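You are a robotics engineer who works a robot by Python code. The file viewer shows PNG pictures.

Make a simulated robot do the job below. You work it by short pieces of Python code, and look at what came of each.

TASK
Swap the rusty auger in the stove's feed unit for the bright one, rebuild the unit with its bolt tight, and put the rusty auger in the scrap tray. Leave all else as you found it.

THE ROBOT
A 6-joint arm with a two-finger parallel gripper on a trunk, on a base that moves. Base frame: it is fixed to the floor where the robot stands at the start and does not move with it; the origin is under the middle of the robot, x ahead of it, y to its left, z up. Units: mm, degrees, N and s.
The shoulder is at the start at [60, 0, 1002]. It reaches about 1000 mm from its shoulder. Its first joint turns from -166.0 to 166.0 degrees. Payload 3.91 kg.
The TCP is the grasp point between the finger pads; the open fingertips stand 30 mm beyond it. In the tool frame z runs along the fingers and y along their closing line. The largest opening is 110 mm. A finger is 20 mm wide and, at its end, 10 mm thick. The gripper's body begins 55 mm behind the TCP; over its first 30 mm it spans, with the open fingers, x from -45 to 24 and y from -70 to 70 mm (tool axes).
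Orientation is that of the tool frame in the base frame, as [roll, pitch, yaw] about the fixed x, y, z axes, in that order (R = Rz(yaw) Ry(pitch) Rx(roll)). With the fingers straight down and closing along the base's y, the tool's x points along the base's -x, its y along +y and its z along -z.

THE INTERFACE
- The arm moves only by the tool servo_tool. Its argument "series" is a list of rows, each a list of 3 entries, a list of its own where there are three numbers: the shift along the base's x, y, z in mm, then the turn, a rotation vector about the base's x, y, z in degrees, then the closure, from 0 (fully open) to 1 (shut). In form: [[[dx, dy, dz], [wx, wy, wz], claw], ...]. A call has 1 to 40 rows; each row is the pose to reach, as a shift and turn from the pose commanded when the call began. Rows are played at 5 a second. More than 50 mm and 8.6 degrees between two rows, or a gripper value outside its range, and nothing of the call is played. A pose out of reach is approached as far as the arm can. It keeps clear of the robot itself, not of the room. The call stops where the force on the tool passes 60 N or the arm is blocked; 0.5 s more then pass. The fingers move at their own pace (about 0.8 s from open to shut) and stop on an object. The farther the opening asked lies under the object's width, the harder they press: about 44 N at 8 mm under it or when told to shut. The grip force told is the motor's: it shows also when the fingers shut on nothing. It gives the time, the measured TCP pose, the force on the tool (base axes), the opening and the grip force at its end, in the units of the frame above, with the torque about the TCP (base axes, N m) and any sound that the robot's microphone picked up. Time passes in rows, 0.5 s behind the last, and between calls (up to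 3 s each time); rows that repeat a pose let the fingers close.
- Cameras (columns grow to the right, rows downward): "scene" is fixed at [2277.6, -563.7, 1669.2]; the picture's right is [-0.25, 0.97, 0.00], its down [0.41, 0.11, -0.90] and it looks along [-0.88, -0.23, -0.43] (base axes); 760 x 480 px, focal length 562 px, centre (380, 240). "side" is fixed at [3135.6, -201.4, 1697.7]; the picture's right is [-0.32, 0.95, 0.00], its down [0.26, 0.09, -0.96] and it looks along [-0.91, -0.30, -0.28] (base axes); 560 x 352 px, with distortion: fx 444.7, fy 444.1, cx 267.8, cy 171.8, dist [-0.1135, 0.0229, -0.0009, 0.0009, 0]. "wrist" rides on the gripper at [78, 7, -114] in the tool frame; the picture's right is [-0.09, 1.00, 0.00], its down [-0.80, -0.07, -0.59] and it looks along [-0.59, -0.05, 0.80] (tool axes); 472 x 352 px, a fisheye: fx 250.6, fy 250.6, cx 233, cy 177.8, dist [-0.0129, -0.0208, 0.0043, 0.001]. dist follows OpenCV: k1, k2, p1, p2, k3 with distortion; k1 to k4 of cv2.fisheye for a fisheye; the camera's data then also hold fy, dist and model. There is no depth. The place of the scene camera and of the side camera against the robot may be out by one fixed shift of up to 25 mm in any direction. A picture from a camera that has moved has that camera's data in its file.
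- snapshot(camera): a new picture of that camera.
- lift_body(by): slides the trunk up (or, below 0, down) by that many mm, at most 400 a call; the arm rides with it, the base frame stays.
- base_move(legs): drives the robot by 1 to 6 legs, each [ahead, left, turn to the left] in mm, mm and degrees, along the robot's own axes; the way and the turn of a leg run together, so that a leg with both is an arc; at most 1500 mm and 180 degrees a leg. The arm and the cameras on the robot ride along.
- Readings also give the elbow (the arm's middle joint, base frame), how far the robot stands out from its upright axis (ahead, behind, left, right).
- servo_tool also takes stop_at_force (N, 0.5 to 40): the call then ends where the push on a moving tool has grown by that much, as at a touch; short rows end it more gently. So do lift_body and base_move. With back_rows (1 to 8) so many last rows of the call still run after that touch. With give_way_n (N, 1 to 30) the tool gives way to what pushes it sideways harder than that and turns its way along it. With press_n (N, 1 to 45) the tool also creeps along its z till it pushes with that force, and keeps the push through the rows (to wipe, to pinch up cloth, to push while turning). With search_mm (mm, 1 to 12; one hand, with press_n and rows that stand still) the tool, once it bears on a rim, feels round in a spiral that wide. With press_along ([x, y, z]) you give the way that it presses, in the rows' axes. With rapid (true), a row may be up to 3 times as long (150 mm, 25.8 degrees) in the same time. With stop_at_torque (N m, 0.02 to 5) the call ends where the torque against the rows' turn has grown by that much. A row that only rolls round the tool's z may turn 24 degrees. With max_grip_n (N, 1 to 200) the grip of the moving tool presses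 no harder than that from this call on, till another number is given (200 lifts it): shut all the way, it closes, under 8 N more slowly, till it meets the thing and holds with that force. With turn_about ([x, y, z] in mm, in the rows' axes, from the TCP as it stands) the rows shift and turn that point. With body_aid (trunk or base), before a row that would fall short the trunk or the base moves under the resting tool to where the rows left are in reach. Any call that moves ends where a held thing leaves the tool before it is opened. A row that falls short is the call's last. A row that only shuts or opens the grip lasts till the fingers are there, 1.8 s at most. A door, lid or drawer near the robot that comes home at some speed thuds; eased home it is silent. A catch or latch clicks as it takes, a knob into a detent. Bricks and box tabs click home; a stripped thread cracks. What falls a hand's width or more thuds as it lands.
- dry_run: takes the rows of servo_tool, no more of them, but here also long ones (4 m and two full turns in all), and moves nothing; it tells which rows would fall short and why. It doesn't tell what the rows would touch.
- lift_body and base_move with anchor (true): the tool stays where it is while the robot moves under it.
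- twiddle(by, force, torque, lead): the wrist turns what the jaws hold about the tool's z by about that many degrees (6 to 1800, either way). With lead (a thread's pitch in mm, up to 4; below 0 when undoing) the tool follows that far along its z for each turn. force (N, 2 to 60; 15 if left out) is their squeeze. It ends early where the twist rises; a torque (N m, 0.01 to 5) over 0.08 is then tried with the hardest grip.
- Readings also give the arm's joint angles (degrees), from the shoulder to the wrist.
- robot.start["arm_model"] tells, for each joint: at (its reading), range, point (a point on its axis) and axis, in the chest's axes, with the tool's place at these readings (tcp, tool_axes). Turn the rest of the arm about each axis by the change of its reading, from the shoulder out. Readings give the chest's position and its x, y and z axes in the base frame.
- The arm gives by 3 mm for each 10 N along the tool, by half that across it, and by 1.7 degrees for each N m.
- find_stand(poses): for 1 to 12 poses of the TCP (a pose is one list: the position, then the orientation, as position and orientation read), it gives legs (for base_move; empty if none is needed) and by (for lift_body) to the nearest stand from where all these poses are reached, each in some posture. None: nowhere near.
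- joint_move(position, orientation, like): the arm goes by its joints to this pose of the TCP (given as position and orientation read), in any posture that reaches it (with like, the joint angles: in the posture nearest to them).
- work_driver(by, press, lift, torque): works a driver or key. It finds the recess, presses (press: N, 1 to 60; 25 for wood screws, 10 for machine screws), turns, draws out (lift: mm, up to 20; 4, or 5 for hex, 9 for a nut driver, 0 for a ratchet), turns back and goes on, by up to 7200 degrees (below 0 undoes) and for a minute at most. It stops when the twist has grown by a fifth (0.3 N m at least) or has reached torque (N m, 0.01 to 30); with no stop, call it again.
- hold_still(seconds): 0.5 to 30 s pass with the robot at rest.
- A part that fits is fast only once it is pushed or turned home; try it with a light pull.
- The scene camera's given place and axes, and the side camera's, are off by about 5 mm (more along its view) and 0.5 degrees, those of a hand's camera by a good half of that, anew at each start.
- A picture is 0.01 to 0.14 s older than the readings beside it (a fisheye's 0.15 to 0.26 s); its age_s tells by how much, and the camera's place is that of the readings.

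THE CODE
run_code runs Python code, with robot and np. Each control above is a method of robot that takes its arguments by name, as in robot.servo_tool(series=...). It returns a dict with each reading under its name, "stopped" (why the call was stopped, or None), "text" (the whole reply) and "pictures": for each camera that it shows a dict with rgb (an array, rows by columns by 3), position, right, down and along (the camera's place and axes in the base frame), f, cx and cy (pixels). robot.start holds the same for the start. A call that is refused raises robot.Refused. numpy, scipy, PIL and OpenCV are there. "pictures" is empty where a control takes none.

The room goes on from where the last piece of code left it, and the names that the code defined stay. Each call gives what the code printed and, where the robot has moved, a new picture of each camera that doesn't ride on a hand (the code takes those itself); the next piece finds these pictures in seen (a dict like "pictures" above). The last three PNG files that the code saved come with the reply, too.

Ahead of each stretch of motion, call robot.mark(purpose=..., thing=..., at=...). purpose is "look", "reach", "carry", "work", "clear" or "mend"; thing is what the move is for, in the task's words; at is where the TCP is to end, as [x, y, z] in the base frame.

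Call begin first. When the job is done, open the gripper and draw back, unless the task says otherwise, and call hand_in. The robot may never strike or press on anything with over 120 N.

Request:
begin()

```text
The code runs in /workdir/runs/start0.
time_s: 0.0
position: [501.7, -116.4, 1190.7]
orientation: [-179.9, 0.1, 180.0]
ft_force: [0.2, 0.2, -0.5]
moment: [0.0, 0.0, -0.01]
grip_width: 110.0
gripper_force: 0.1
joint angles: [4.9, 19.8, 0.0, 67.5, -0.5, 93.0, -4.9]
elbow: [155.7, -8.1, 1426.0]
trunk travel left (down, up): [-417.0, 123.0]
robot x, y, heading: [-1.6, 3.2, -0.2]
stands out: [548.0, 282.0, 280.0, 282.0]
chest position: [-7.2, -8.7, 1003.9]
chest axes: [[1.0, -0.0001, 0.0077], [0.0, 1.0, 0.0087], [-0.0077, -0.0087, 0.9999]]
at 0 s; pictures: scene, side
```

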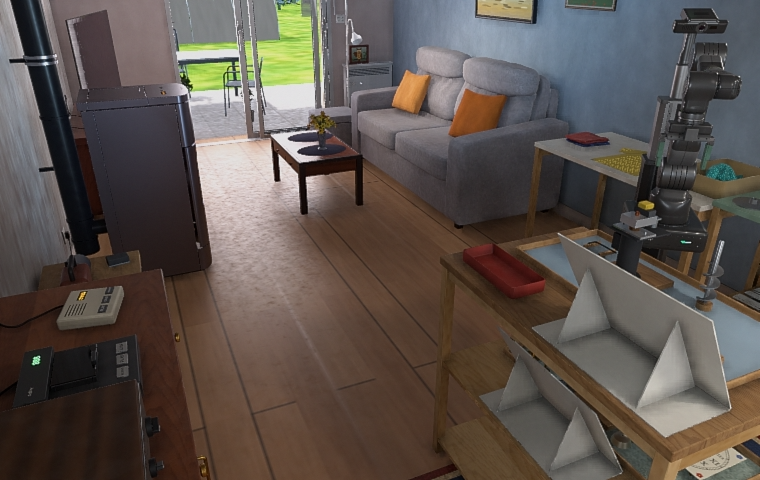

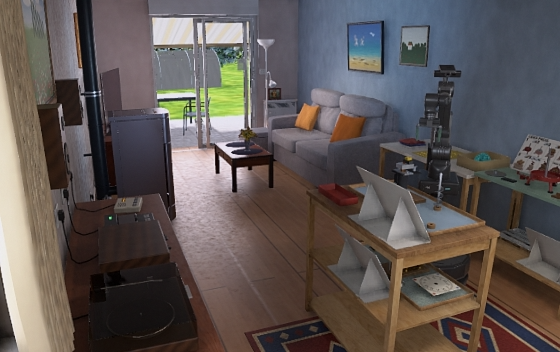

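```python
from PIL import Image
import cv2
print(robot.start.keys())
for k,v in robot.start.items():
    if k!='pictures': print(k, v)
def save(p,name,scale=1,crop=None):
    a=p['rgb'] if isinstance(p,dict) else p
    im=Image.fromarray(np.asarray(a).astype(np.uint8))
    if crop: im=im.crop(crop)
    if scale!=1: im=im.resize((int(im.width*scale),int(im.height*scale)),Image.LANCZOS)
    im.save(name)
r=robot.snapshot(camera='wrist')
print(r['text'])
w0=r['pictures']['wrist']
print({k:v for k,v in w0.items() if k!='rgb'})
save(w0,'w0.png',2.5)
s0=robot.start['pictures']['scene']; d0=robot.start['pictures']['side']
save(s0,'s0.png',4,(440,150,760,420))
save(d0,'d0.png',5,(300,110,560,330))
```

```text
dict_keys(['stopped', 'text', 'time_s', 'position', 'orientation', 'ft_force', 'moment', 'grip_width', 'gripper_force', 'joint angles', 'elbow', 'trunk travel left (down, up)', 'robot x, y, heading', 'stands out', 'chest position', 'chest axes', 'pictures', 'arm_model'])
stopped None
text time_s: 0.0
position: [501.7, -116.4, 1190.7]
orientation: [-179.9, 0.1, 180.0]
ft_force: [0.2, 0.2, -0.5]
moment: [0.0, 0.0, -0.01]
grip_width: 110.0
gripper_force: 0.1
joint angles: [4.9, 19.8, 0.0, 67.5, -0.5, 93.0, -4.9]
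elbow: [155.7, -8.1, 1426.0]
trunk travel left (down, up): [-417.0, 123.0]
robot x, y, heading: [-1.6, 3.2, -0.2]
stands out: [548.0, 282.0, 280.0, 282.0]
chest position: [-7.2, -8.7, 1003.9]
chest axes: [[1.0, -0.0001, 0.0077], [0.0, 1.0, 0.0087], [-0.0077, -0.0087, 0.9999]]
time_s 0.0
position [501.7, -116.4, 1190.7]
orientation [-179.9, 0.1, 180.0]
ft_force [0.2, 0.2, -0.5]
moment [0.0, 0.0, -0.01]
grip_width 110.0
gripper_force 0.1
joint angles [4.9, 19.8, 0.0, 67.5, -0.5, 93.0, -4.9]
elbow [155.7, -8.1, 1426.0]
trunk travel left (down, up) [-417.0, 123.0]
robot x, y, heading [-1.6, 3.2, -0.2]
stands out [548.0, 282.0, 280.0, 282.0]
chest position [-7.2, -8.7, 1003.9]
chest axes [[1.0, -0.0001, 0.0077], [0.0, 1.0, 0.0087], [-0.0077, -0.0087, 0.9999]]
arm_model {'at': [4.9, 19.82, 0.0, 67.5, -0.49, 92.99, -4.93], 'range': [[-164.0, 164.0], [-84.0, 118.0], [0.0, 0.0], [2.0, 152.0], [-164.0, 164.0], [-115.0, 115.0], [-172.0, 172.0]], 'point': [[66.3, 7.1, -181.7], [67.7, 8.7, -1.7], [112.2, 6.0, 119.4], [169.4, 3.9, 419.1], [286.0, -6.5, 373.7], [524.2, -92.2, 384.7], [523.2, -93.3, 314.7]], 'axis': [[-0.0077, -0.0087, -0.9999], [0.0853, 0.9963, -0.0093], [0.0, 0.0, 0.0], [0.0853, 0.9963, -0.0093], [0.9956, -0.0849, 0.0399], [0.0857, 0.9962, -0.0179], [-0.0138, -0.0168, -0.9998]], 'slides': [False, False, False, False, False, False, False], 'tcp': [521.3, -95.6, 179.7], 'tool_axes': [[-0.9999, 0.0, 0.0138], [-0.0002, 0.9999, -0.0167], [-0.0138, -0.0168, -0.9998]]}
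taken
{'position': array([ 423.3, -108.4, 1303.8]), 'right': array([0.0876, 0.9961, 0.0013]), 'down': array([ 0.7987, -0.071 ,  0.5975]), 'along': array([ 0.5954, -0.0512, -0.8019]), 'f': 250.6, 'cx': 233.0, 'cy': 177.8, 'fy': 250.6, 'dist': array([-0.0129, -0.0208,  0.0043,  0.001 ]), 'model': 'fisheye', 'age_s': 0.174}
at 0 s; pictures: w0.png, s0.png, d0.png
```

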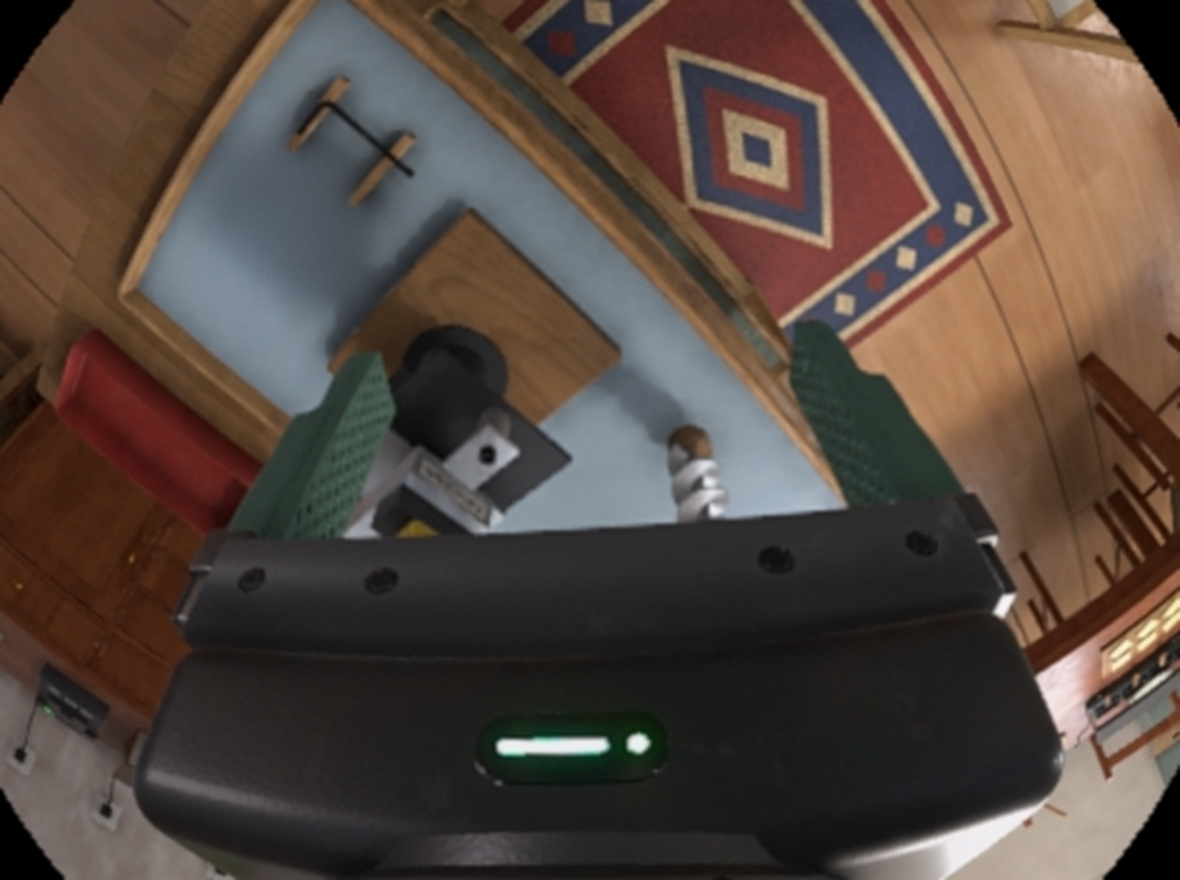

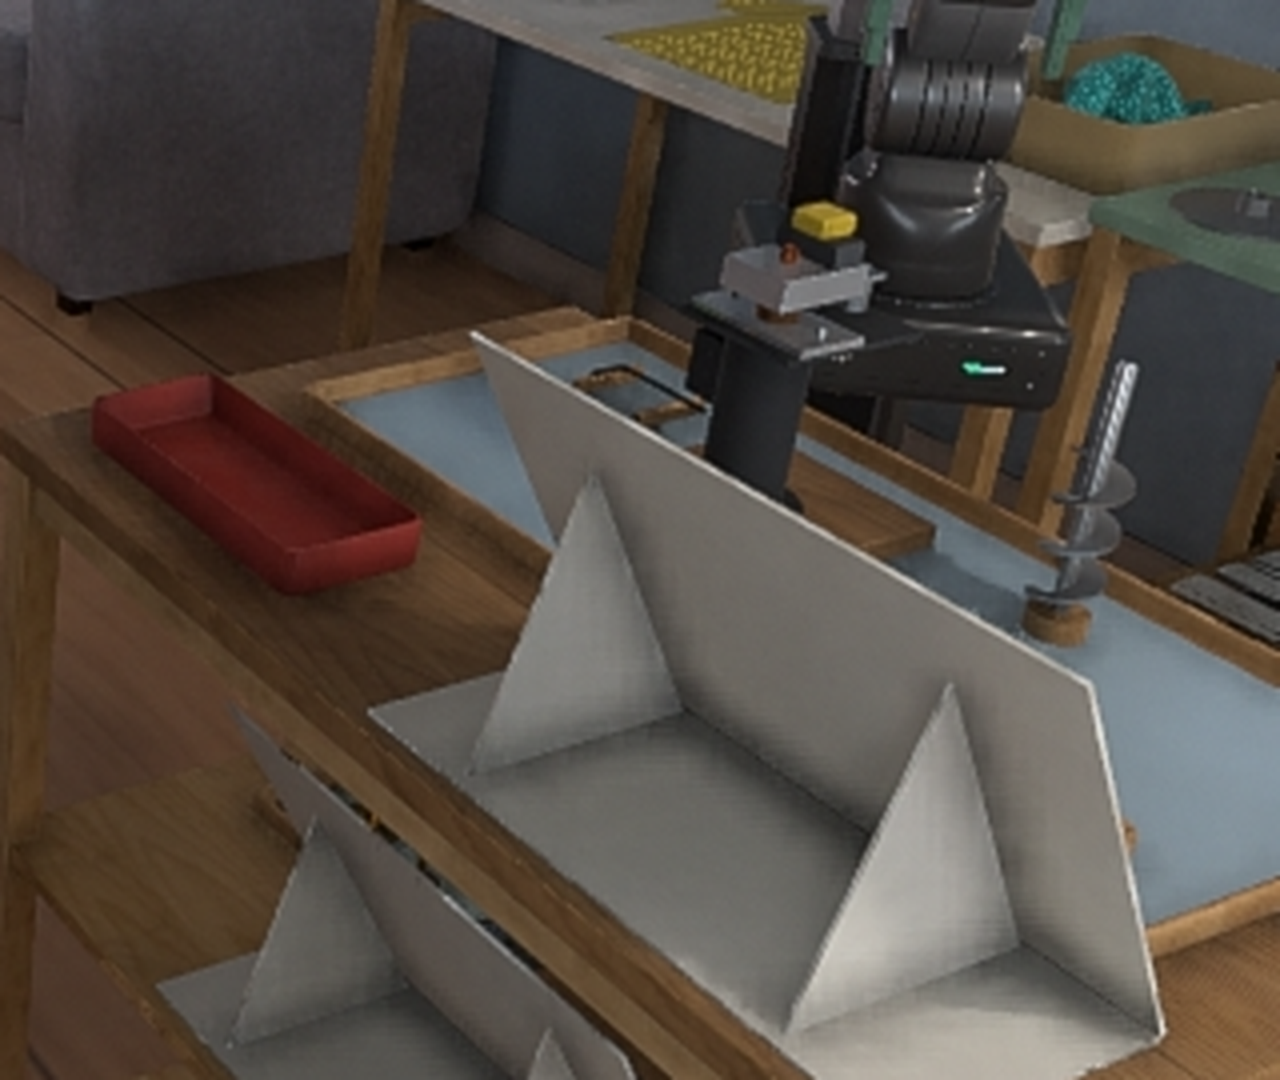

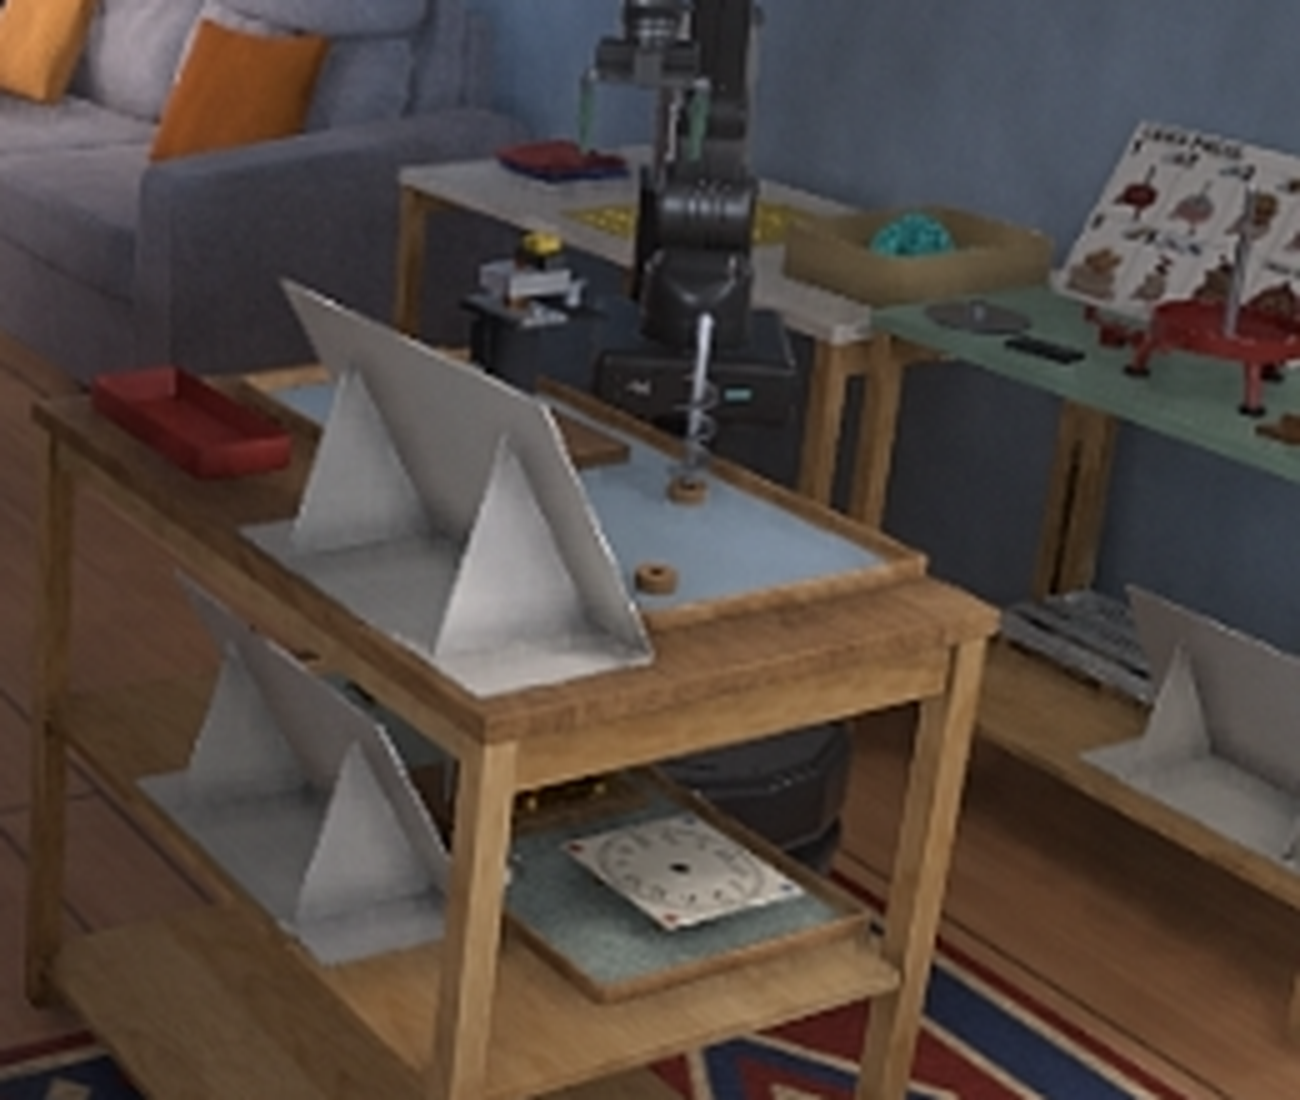

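```python
from scipy.spatial.transform import Rotation as Rot
np.set_printoptions(precision=2,suppress=True)
def camR(p): return np.array([p['right'],p['down'],p['along']],float)
def K(p): return np.array([[p['f'],0,p['cx']],[0,p.get('fy',p['f']),p['cy']],[0,0,1.]])
def ray(p,u,v):
    pt=np.array([[[u,v]]],float)
    if p.get('model')=='fisheye':
        x=(u-p['cx'])/p['f']; y=(v-p['cy'])/p['fy']; td=np.hypot(x,y); k=p['dist']; t=td
        for i in range(20):
            f=t*(1+k[0]*t**2+k[1]*t**4+k[2]*t**6+k[3]*t**8)-td
            t-=f/(1+3*k[0]*t**2+5*k[1]*t**4+7*k[2]*t**6+9*k[3]*t**8)
        d=np.array([np.sin(t)*x/max(td,1e-9),np.sin(t)*y/max(td,1e-9),np.cos(t)])
    elif p.get('dist') is not None:
        x,y=cv2.undistortPoints(pt,K(p),np.array(p['dist'],float))[0,0]; d=np.array([x,y,1])
    else:
        d=np.array([(u-p['cx'])/p['f'],(v-p['cy'])/p['f'],1])
    d=camR(p).T@d
    return np.array(p['position'],float), d/np.linalg.norm(d)
def proj(p,P):
    P=np.atleast_2d(np.array(P,float)); c=(P-np.array(p['position']))@camR(p).T
    if p.get('model')=='fisheye':
        r=np.hypot(c[:,0],c[:,1]); t=np.arctan2(r,c[:,2]); k=p['dist']
        td=t*(1+k[0]*t**2+k[1]*t**4+k[2]*t**6+k[3]*t**8)
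        return np.stack([p['cx']+p['f']*td*c[:,0]/np.maximum(r,1e-9),p['cy']+p['fy']*td*c[:,1]/np.maximum(r,1e-9)],1)
    x=c[:,0]/c[:,2]; y=c[:,1]/c[:,2]
    if p.get('dist') is not None:
        k1,k2,p1,p2,k3=p['dist']; r2=x*x+y*y; s=1+k1*r2+k2*r2**2+k3*r2**3
        x,y=x*s+2*p1*x*y+p2*(r2+2*x*x), y*s+p1*(r2+2*y*y)+2*p2*x*y
    return np.stack([p['cx']+p['f']*x,p['cy']+p.get('fy',p['f'])*y],1)
def tri(*obs):
    A=np.zeros((3,3)); b=np.zeros(3); rs=[ray(*o) for o in obs]
    for o,d in rs:
        M=np.eye(3)-np.outer(d,d); A+=M; b+=M@o
    P=np.linalg.solve(A,b)
    return P,[round(float(np.linalg.norm(np.cross(P-o,d))),2) for o,d in rs]
def onz(p,u,v,z):
    o,d=ray(p,u,v); return o+d*(z-o[2])/d[2]
S=lambda x,y:(s0,440+x/4-0.5,150+y/4-0.5)
D=lambda x,y:(d0,300+x/5-0.5,110+y/5-0.5)
W=lambda x,y:(w0,x/2.5-0.5,y/2.5-0.5)
print('board corner',tri(S(935,524),W(621,352),D(628,449)))
print('auger base',tri(S(1057,615),W(689,443),D(687,486)))
print('auger top',tri(S(1127,364),D(706,316)))
print('tray corner',tri(S(305,388),W(122,293)))
print('red corner',tri(S(213,375),W(92,331)))
print('key bend',tri(S(628,367),W(327,103)))
print('key end',tri(S(703,407),W(411,174)))
print('plate corner',tri(S(864,340),W(571,458)))
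print('card top l',tri(S(473,333),D(283,279)))
print('card top r',tri(S(1090,682),D(543,400)))
print('card bot r',tri(S(1163,1035),D(652,658)))
print('yellow',tri(S(825,215),D(541,241)))
print({k:v for k,v in s0.items() if k!='rgb'})
save(s0,'s0.png',12,(600,185,690,285))
save(w0,'w0.png',7,(110,110,260,220))
```

```text
board corner (array([662.81, -97.45, 863.74]), [9.38, 2.75, 8.67])
auger base (array([763.81, -38.57, 858.44]), [11.93, 5.47, 11.51])
auger top (array([ 817.8 ,  -47.89, 1068.11]), [7.15, 7.15])
tray corner (array([ 541.11, -549.64,  854.69]), [1.71, 1.71])
red corner (array([ 566.89, -618.14,  862.35]), [7.36, 7.36])
key bend (array([ 433.36, -289.83,  856.53]), [4.31, 4.31])
key end (array([ 500.45, -236.87,  856.6 ]), [3.24, 3.24])
plate corner (array([ 658.67, -150.74,  993.62]), [14.19, 14.19])
card top l (array([1010.85, -458.44, 1124.73]), [4.14, 4.14])
card top r (array([1317.12, -202.48, 1120.93]), [5.39, 5.39])
card bot r (array([1221.98,  -86.44,  862.15]), [4.47, 4.47])
yellow (array([ 712.73, -218.47, 1110.04]), [4.96, 4.96])
{'position': array([2277.6, -563.7, 1669.2]), 'right': array([-0.25,  0.97,  0.  ]), 'down': array([ 0.41,  0.11, -0.9 ]), 'along': array([-0.88, -0.23, -0.43]), 'f': 561.9, 'cx': 380.0, 'cy': 240.0, 'age_s': 0.09}
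at 0 s; pictures: s0.png, w0.png
```

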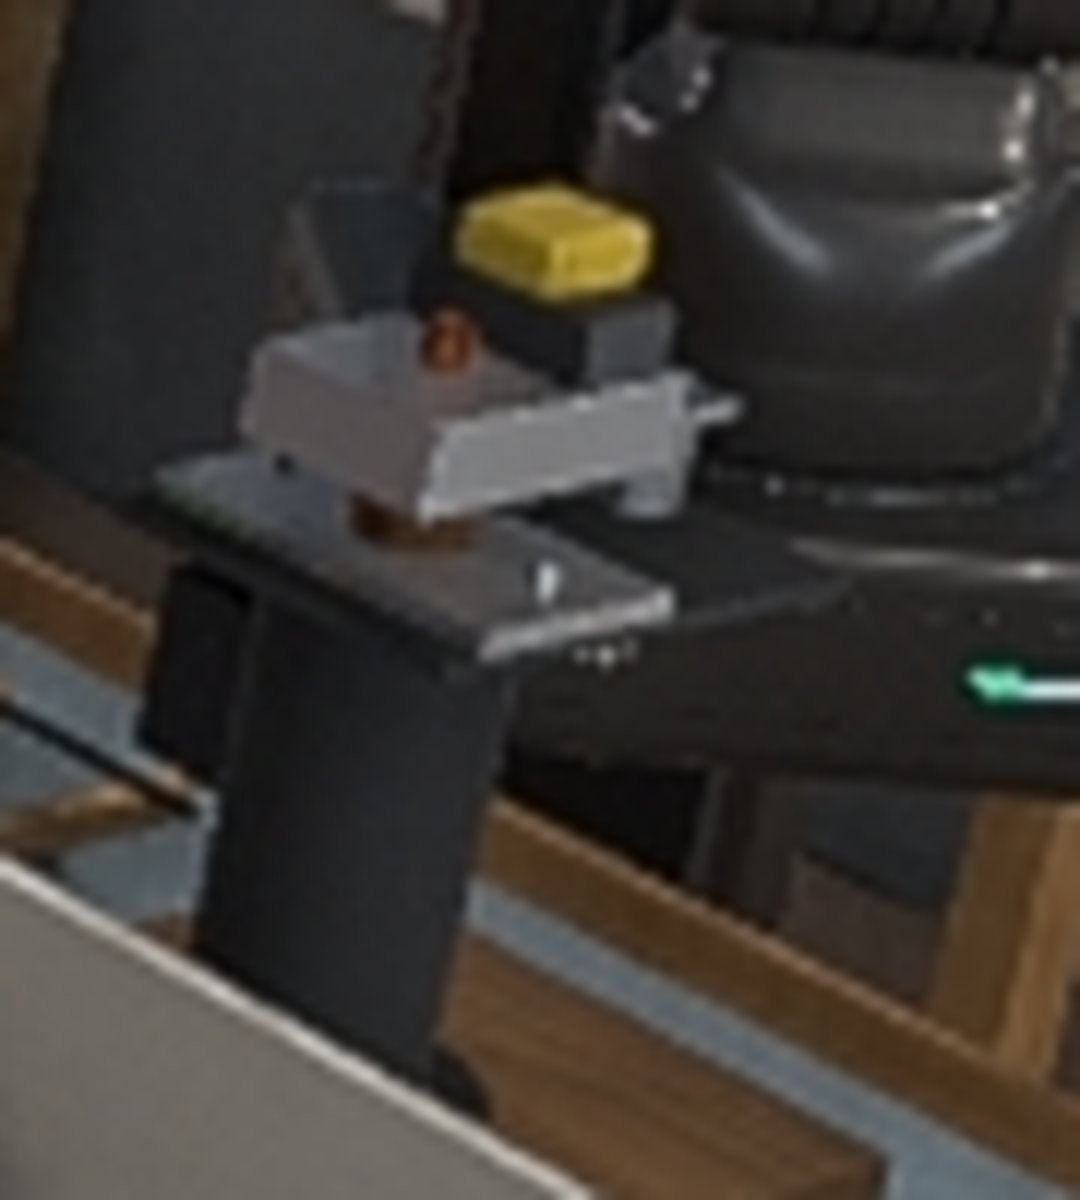

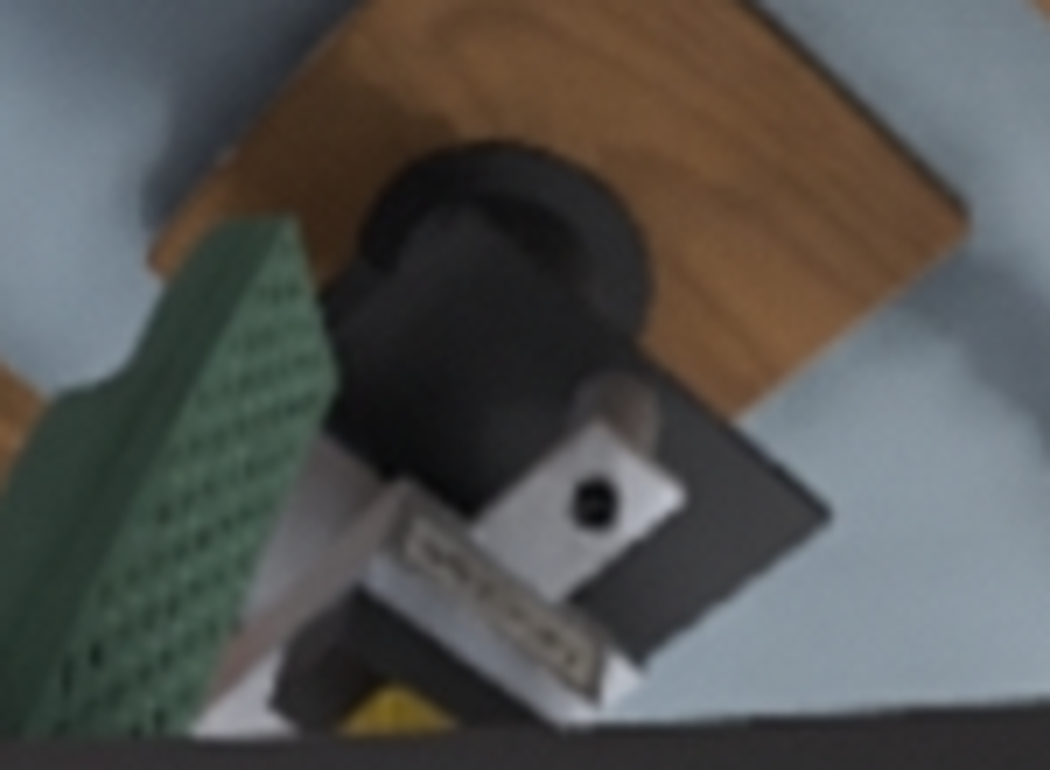

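```python
def ortho(p):
    U,_,Vt=np.linalg.svd(camR(p)); R=U@Vt
    q=dict(p); q['right'],q['down'],q['along']=R; return q
r=robot.snapshot(camera='scene'); print({k:v for k,v in r['pictures']['scene'].items() if k!='rgb'})
np.set_printoptions(precision=4,suppress=True)
print(r['pictures']['scene']['right'],r['pictures']['scene']['down'], s0['right'], d0['right'])
np.set_printoptions(precision=2,suppress=True)
print('green corner',tri(S(1095,205),D(872,317)))
for z in (800,850,900): print(z,onz(*D(872,317),z),onz(*D(1300,450),z),onz(*S(1095,205),z),onz(*S(1280,245),z))
print('leg',onz(*W(1000,30),0))
print('cart legs',onz(d0,308,312,0),onz(d0,476,345,0))
print('cart corners',tri(S(577,308),D(470,345)))
for z in (830,850):
  print(onz(*S(577,308),z),onz(*D(1000,612),z),onz(*D(487,714),z),onz(*D(32,404),z))
  print(onz(*W(500,20),z),onz(*W(780,330),z))
save(d0,'d0.png',2.5)
```

```text
{'position': array([2277.6, -563.7, 1669.2]), 'right': array([-0.25,  0.97,  0.  ]), 'down': array([ 0.41,  0.11, -0.9 ]), 'along': array([-0.88, -0.23, -0.43]), 'f': 561.9, 'cx': 380.0, 'cy': 240.0, 'age_s': 0.09}
[-0.2509  0.968   0.    ] [ 0.4134  0.1071 -0.9042] [-0.2509  0.968   0.    ] [-0.3173  0.9483  0.    ]
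green corner (array([-276.8 ,  262.89,  793.56]), [7.27, 7.27])
800 [-278.47  265.84  800.  ] [196.28 733.34 800.  ] [-237.93  247.87  800.  ] [-161.8   400.14  800.  ]
850 [-88.32 239.82 850.  ] [359.99 681.27 850.  ] [-93.23 201.19 850.  ] [-21.48 344.7  850.  ]
900 [101.84 213.79 900.  ] [523.71 629.21 900.  ] [ 51.48 154.5  900.  ] [118.85 289.25 900.  ]
leg [304.64 850.51   0.  ]
cart legs [ 644.55 -754.29    0.  ] [696.93 291.46   0.  ]
cart corners (array([ 274.37, -305.82,  850.5 ]), [14.97, 14.97])
[ 256.17 -312.04  830.  ] [928.84 258.01 830.  ] [1303.47 -220.41  830.  ] [ 592.16 -804.38  830.  ]
[ 394.38 -164.88  830.  ] [665.76  41.32 830.  ]
[ 304.35 -318.04  850.  ] [979.7  247.42 850.  ] [1345.7  -219.98  850.  ] [ 650.78 -790.48  850.  ]
[ 395.61 -162.49  850.  ] [655.53  35.   850.  ]
at 0 s; pictures: d0.png
```

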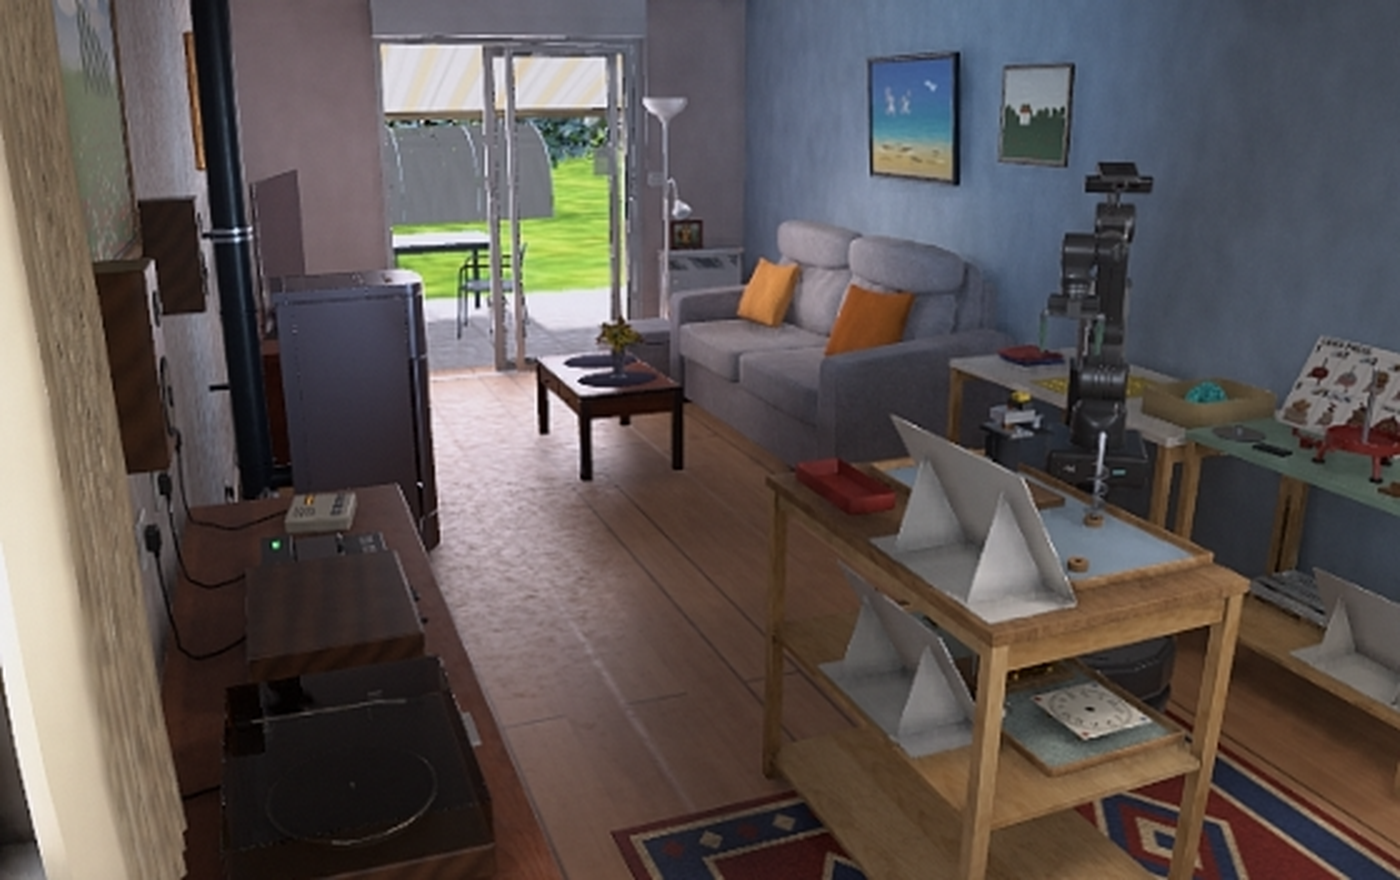

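```python
ang=np.radians(38.5); u=np.array([np.cos(ang),np.sin(ang),0]); n=np.array([np.sin(ang),-np.cos(ang),0]); ez=np.array([0,0,1.])
goal=380*u+30*n; th=np.radians(-51.5)
v=Rot.from_rotvec([0,0,-th/2]).apply(goal)/(np.sin(th/2)/(th/2))
print(v)
at=goal+502*n-116*u+1290*ez
robot.mark(purpose='reach',thing='feed unit',at=[float(x) for x in at])
r=robot.lift_body(by=100); print(r['text'])
w1=robot.snapshot(camera='wrist')['pictures']['wrist']
r=robot.base_move(legs=[[float(v[0]),float(v[1]),-51.5]]); print(r['text'])
last=r
w2=robot.snapshot(camera='wrist')['pictures']['wrist']
save(w2,'w2.png',2.5)
```

```text
[198.73 340.58   0.  ]
time_s: 1.8
position: [502.6, -115.7, 1289.5]
orientation: [180.0, 0.1, 180.0]
ft_force: [-0.3, 1.0, 0.0]
moment: [-0.01, -0.03, -0.01]
grip_width: 110.0
gripper_force: 0.0
joint angles: [4.8, 19.8, 0.0, 67.7, -0.4, 92.8, -4.8]
elbow: [154.4, -7.1, 1519.8]
trunk travel left (down, up): [-517.0, 23.0]
robot x, y, heading: [-1.6, 3.2, -0.2]
stands out: [547.0, 282.0, 280.0, 282.0]
chest position: [-8.4, -9.6, 1103.5]
chest axes: [[1.0, -0.0001, 0.0077], [0.0, 1.0, 0.0087], [-0.0077, -0.0087, 0.9999]]
time_s: 4.8
position: [538.5, -255.5, 1289.3]
orientation: [180.0, 0.1, 128.4]
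ft_force: [0.6, -0.6, 0.2]
moment: [0.0, 0.0, 0.0]
grip_width: 110.0
gripper_force: 0.0
joint angles: [6.3, 19.0, 0.0, 68.7, 0.0, 92.3, -6.3]
elbow: [400.5, 88.8, 1525.5]
trunk travel left (down, up): [-518.0, 22.0]
robot x, y, heading: [316.4, 215.4, -51.8]
stands out: [551.0, 280.0, 280.0, 280.0]
chest position: [316.0, 212.0, 1107.6]
chest axes: [[0.62, -0.7846, -0.0009], [0.7846, 0.62, 0.0002], [0.0004, -0.0008, 1.0]]
at 5 s; pictures: scene, side, w2.png
```

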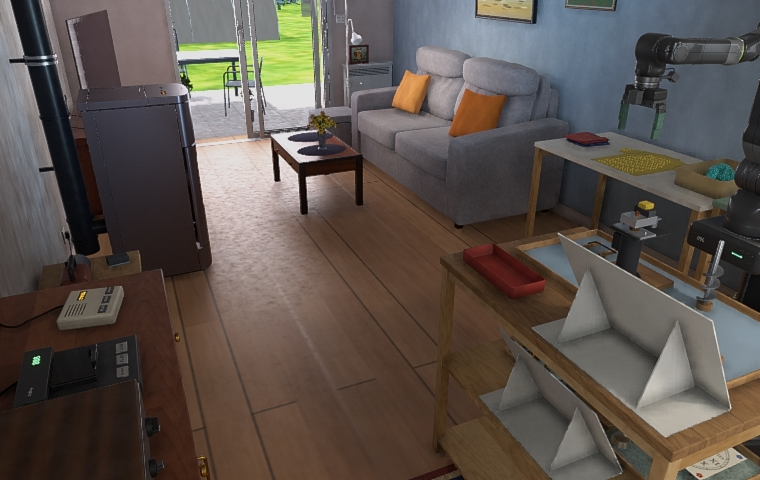

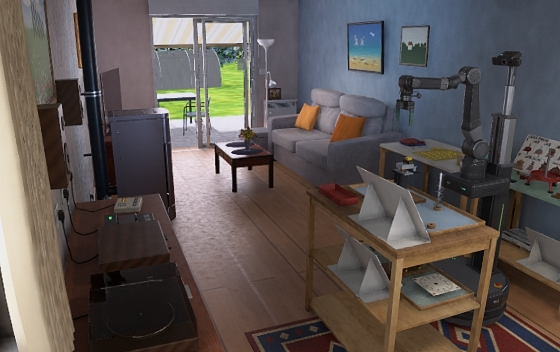

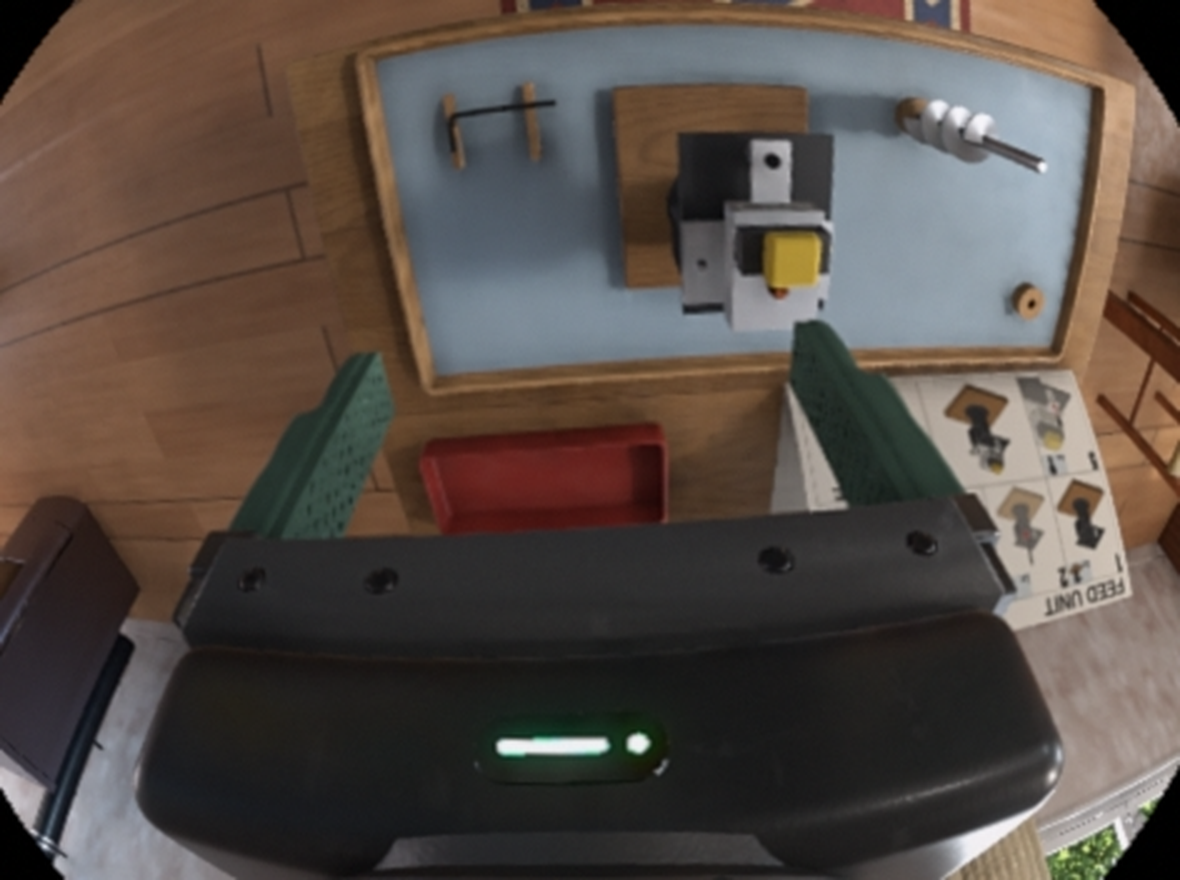

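```python
from scipy.spatial.transform import Slerp
RC=Rot.from_euler('z',-51.5,degrees=True)   # cart frame -> base frame (X ahead to the cart, Y left)
toB=lambda P: RC.apply(np.array(P,float)); toC=lambda P: RC.inv().apply(np.array(P,float))
def cam2C(p):
    q=ortho(p)
    for k in ('position','right','down','along'): q[k]=toC(q[k])
    return q
R0=Rot.from_matrix(np.array([[-1,0,0],[0,1,0],[0,0,-1.]]))
def ori(yaw=0,tilt=0,roll=0):
    # fingers down; tilt>0 swings the fingers toward the side away from the camera; then yaw about z
    return Rot.from_euler('z',yaw,degrees=True)*Rot.from_euler('x',roll,degrees=True)*Rot.from_euler('y',-tilt,degrees=True)*R0
def pose(r=None):
    r=r or last
    return toC(r['position']), RC.inv()*Rot.from_euler('xyz',r['orientation'],degrees=True)
claw_now=0.0
def cl(w): return float(np.clip(1-w/110,0,1))
def rep(r=None):
    r=r or last; P,R=pose(r)
    e=(R*R0.inv()).as_euler('yxz',degrees=True)
    print('t',r['time_s'],'P',P,'yaw %.2f tilt %.2f roll %.2f'%(e[2],-e[0],e[1]),'F',toC(r['ft_force']),'M',toC(r['moment']),'w',r['grip_width'],'g',r['gripper_force'],'J',r['joint angles'],'stop',r['stopped'])
    known=('time_s','position','orientation','ft_force','moment','grip_width','gripper_force','joint angles','elbow','trunk','robot x','stands','chest')
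    for l in r['text'].split('\n'):
        if not l.startswith(known): print('   |',l)
def plan(wps,v=200,w=35,ramp=0.5,start=None,c0=None):
    # wps: list of (P,R,claw); None keeps the value. Smooth, corner-rounded rows.
    P,R=start or pose(); c=claw_now if c0 is None else c0
    Ps=[P];Rs=[R];cs=[c];ts=[0]
    for wp in wps:
        p,rr,cc=wp[:3]; vv=wp[3] if len(wp)>3 else v
        p=Ps[-1] if p is None else np.array(p,float); rr=Rs[-1] if rr is None else rr; cc=cs[-1] if cc is None else cc
        ts.append(ts[-1]+max(np.linalg.norm(p-Ps[-1])/vv,np.degrees((rr*Rs[-1].inv()).magnitude())/w,abs(cc-cs[-1])*0.8,1e-3))
        Ps.append(p);Rs.append(rr);cs.append(cc)
    ts=np.array(ts);Ps=np.array(Ps); sl=Slerp(ts,Rot.concatenate(Rs))
    T=ts[-1]+ramp; N=max(1,int(np.ceil(T/0.2-1e-6))); out=[]
    for i in range(1,N+1):
        tt=np.clip(np.linspace(T*i/N-ramp,T*i/N,21),0,ts[-1])
        out.append((np.array([np.interp(tt,ts,Ps[:,k]).mean() for k in range(3)]),sl(tt).mean(),float(np.interp(tt,ts,cs).mean())))
    return out
def rows(path,start=None):
    P,R=start or pose()
    return [[[float(x) for x in toB(p-P)],[float(x) for x in toB((rr*R.inv()).as_rotvec(degrees=True))],float(np.clip(c,0,1))] for p,rr,c in path]
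def play(path,start=None,quiet=False,**kw):
    global last,claw_now
    last=robot.servo_tool(series=rows(path,start),**kw); claw_now=path[-1][2]
    if not quiet: rep()
    return last
def go(wps,v=200,w=35,ramp=0.5,hold=0,start=None,**kw):
    path=plan(wps,v,w,ramp,start); path+= [path[-1]]*hold
    return play(path,start,**kw)
def dry(wps,v=200,w=35,ramp=0.5):
    path=plan(wps,v,w,ramp); print(len(path),'rows:',robot.dry_run(series=rows(path))['text'])
def mark(purpose,thing,P): robot.mark(purpose=purpose,thing=thing,at=[round(float(x),1) for x in toB(P)])
def snap(cam='wrist',k=1):
    rs=[robot.snapshot(camera=cam) for i in range(k)]
    p=cam2C(rs[-1]['pictures'][cam]); p['rgb']=np.mean([r['pictures'][cam]['rgb'].astype(float) for r in rs],0)
    p['tcp']=pose(); return p
def view(p,center,half,name,size=1000,up=None,gain=1.0,gamma=1.0):
    # pinhole view toward a point (cart frame); half = half width in mm at that point
    o=np.array(p['position']); d=np.array(center,float)-o; L=np.linalg.norm(d); d/=L
    upv=np.array(up if up is not None else [1,0,0.3],float)
    rt=np.cross(d,upv); rt/=np.linalg.norm(rt); dn=np.cross(d,rt)
    f=size/2/(half/L); xs=(np.arange(size)-size/2)/f; X,Y=np.meshgrid(xs,xs)
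    uv=proj(p,o+100*(d+X.reshape(-1,1)*rt+Y.reshape(-1,1)*dn)).astype(np.float32).reshape(size,size,2)
    im=cv2.remap(np.asarray(p['rgb'],np.float32),uv[...,0],uv[...,1],cv2.INTER_LANCZOS4)
    im=np.clip(255*np.clip(im*gain/255,0,1)**gamma,0,255).astype(np.uint8)
    if name: Image.fromarray(im).save(name)
    return dict(position=o,right=rt,down=dn,along=d,f=f,cx=size/2,cy=size/2,rgb=im)
w0c,w1c,w2c=cam2C(w0),cam2C(w1),cam2C(w2); w2c['tcp']=pose()
rep()
Rl=ori(5,33); Pl=np.array([640,680,1215])-Rl.apply([78,7,-114]); print(Pl)
dry([(Pl,Rl,0)])
```

```text
t 4.8 P [ 535.18  262.38 1289.3 ] yaw -0.10 tilt 0.10 roll 0.00 F [0.84 0.1  0.2 ] M [0. 0. 0.] w 110.0 g 0.0 J [6.3, 19.0, 0.0, 68.7, 0.0, 92.3, -6.3] stop None
[ 767.63  684.14 1161.87]
15 rows: every row is in reach
at 5 s; pictures: scene, side
```

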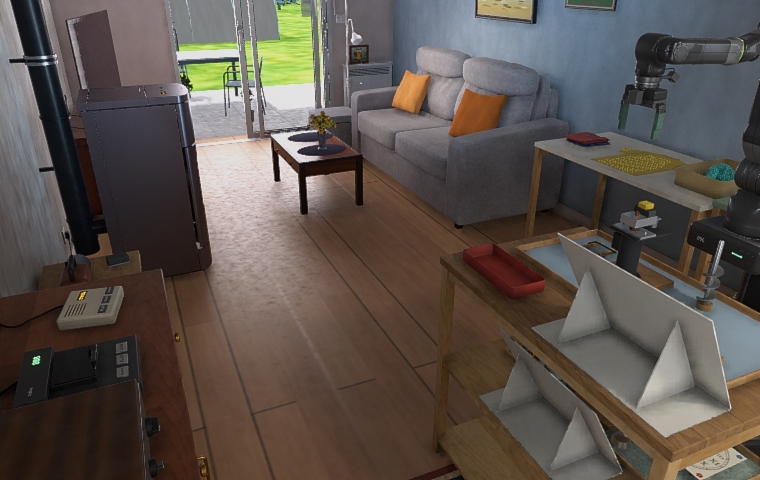

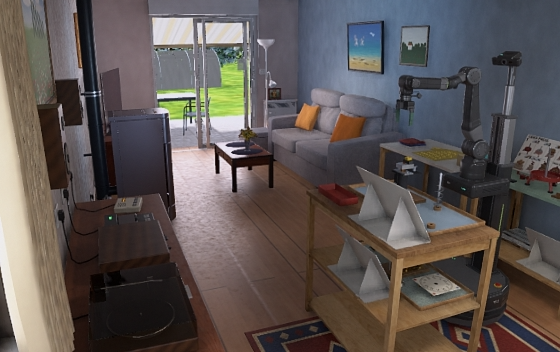

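```python
w2c=snap(k=3)
s0c,d0c=cam2C(s0),cam2C(d0)
S=lambda x,y:(s0c,440+x/4-0.5,150+y/4-0.5)
D=lambda x,y:(d0c,300+x/5-0.5,110+y/5-0.5)
Q=lambda p,x,y:(p,x/2.5-0.5,y/2.5-0.5)
print('pin',tri(Q(w0c,487,455),Q(w2c,772,160)))
print('plate corner',tri(Q(w0c,571,458),Q(w2c,833,135)))
print('board corner',tri(Q(w0c,621,352),Q(w2c,807,88)))
print('board corner',tri(Q(w0c,472,210),Q(w2c,615,88)))
print('key end',tri(Q(w0c,411,174),Q(w2c,555,103)))
print('key bend',tri(Q(w0c,327,103),Q(w2c,453,118)))
print('tray corner',tri(Q(w0c,122,293),Q(w2c,428,392)))
print('red corner',tri(Q(w0c,92,331),Q(w2c,424,441)))
print('auger base',tri(Q(w0c,689,443),Q(w2c,912,113)))
print('auger top',tri(S(1127,364),Q(w2c,1041,166)),tri(D(706,316),Q(w2c,1041,166)))
print('card tl',tri(S(1090,682),Q(w2c,1130,596)),tri(D(543,400),Q(w2c,1130,596)))
print('card bl',tri(S(1163,1035),Q(w2c,1073,371)))
print('ring',tri(D(656,572),Q(w2c,1031,302)))
print('yellow',tri(S(825,213),Q(w2c,795,259)))
view(w2c,[610,385,1040],110,'a.png')
view(w2c,[900,780,990],200,'b.png',up=[0.5,0,1])
save(w1,'w1.png',2.5)
```

```text
pin (array([ 527.16,  375.89, 1037.24]), [0.61, 0.61])
plate corner (array([ 515.64,  429.06, 1000.83]), [0.12, 0.12])
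board corner (array([494.95, 465.13, 842.37]), [0.79, 0.79])
board corner (array([493.59, 294.3 , 841.12]), [0.68, 0.68])
key end (array([502.32, 241.15, 846.7 ]), [0.1, 0.1])
key bend (array([503.92, 151.22, 842.88]), [0.39, 0.39])
tray corner (array([788.7 ,  70.04, 833.34]), [0.83, 0.83])
red corner (array([839.69,  58.84, 852.57]), [2.43, 2.43])
auger base (array([509.45, 572.38, 850.08]), [0.66, 0.66])
auger top (array([ 512.61,  582.74, 1042.25]), [3.03, 3.03]) (array([ 509.17,  568.82, 1058.43]), [3.6, 3.6])
card tl (array([ 963.11,  887.62, 1101.39]), [4.86, 4.86]) (array([ 946.87,  865.41, 1109.86]), [2.85, 2.85])
card bl (array([809.26, 888.07, 839.5 ]), [2.3, 2.3])
ring (array([697.62, 748.88, 868.35]), [2.55, 2.55])
yellow (array([ 571.95,  378.94, 1085.36]), [4.03, 4.03])
at 5 s; pictures: a.png, b.png, w1.png
```

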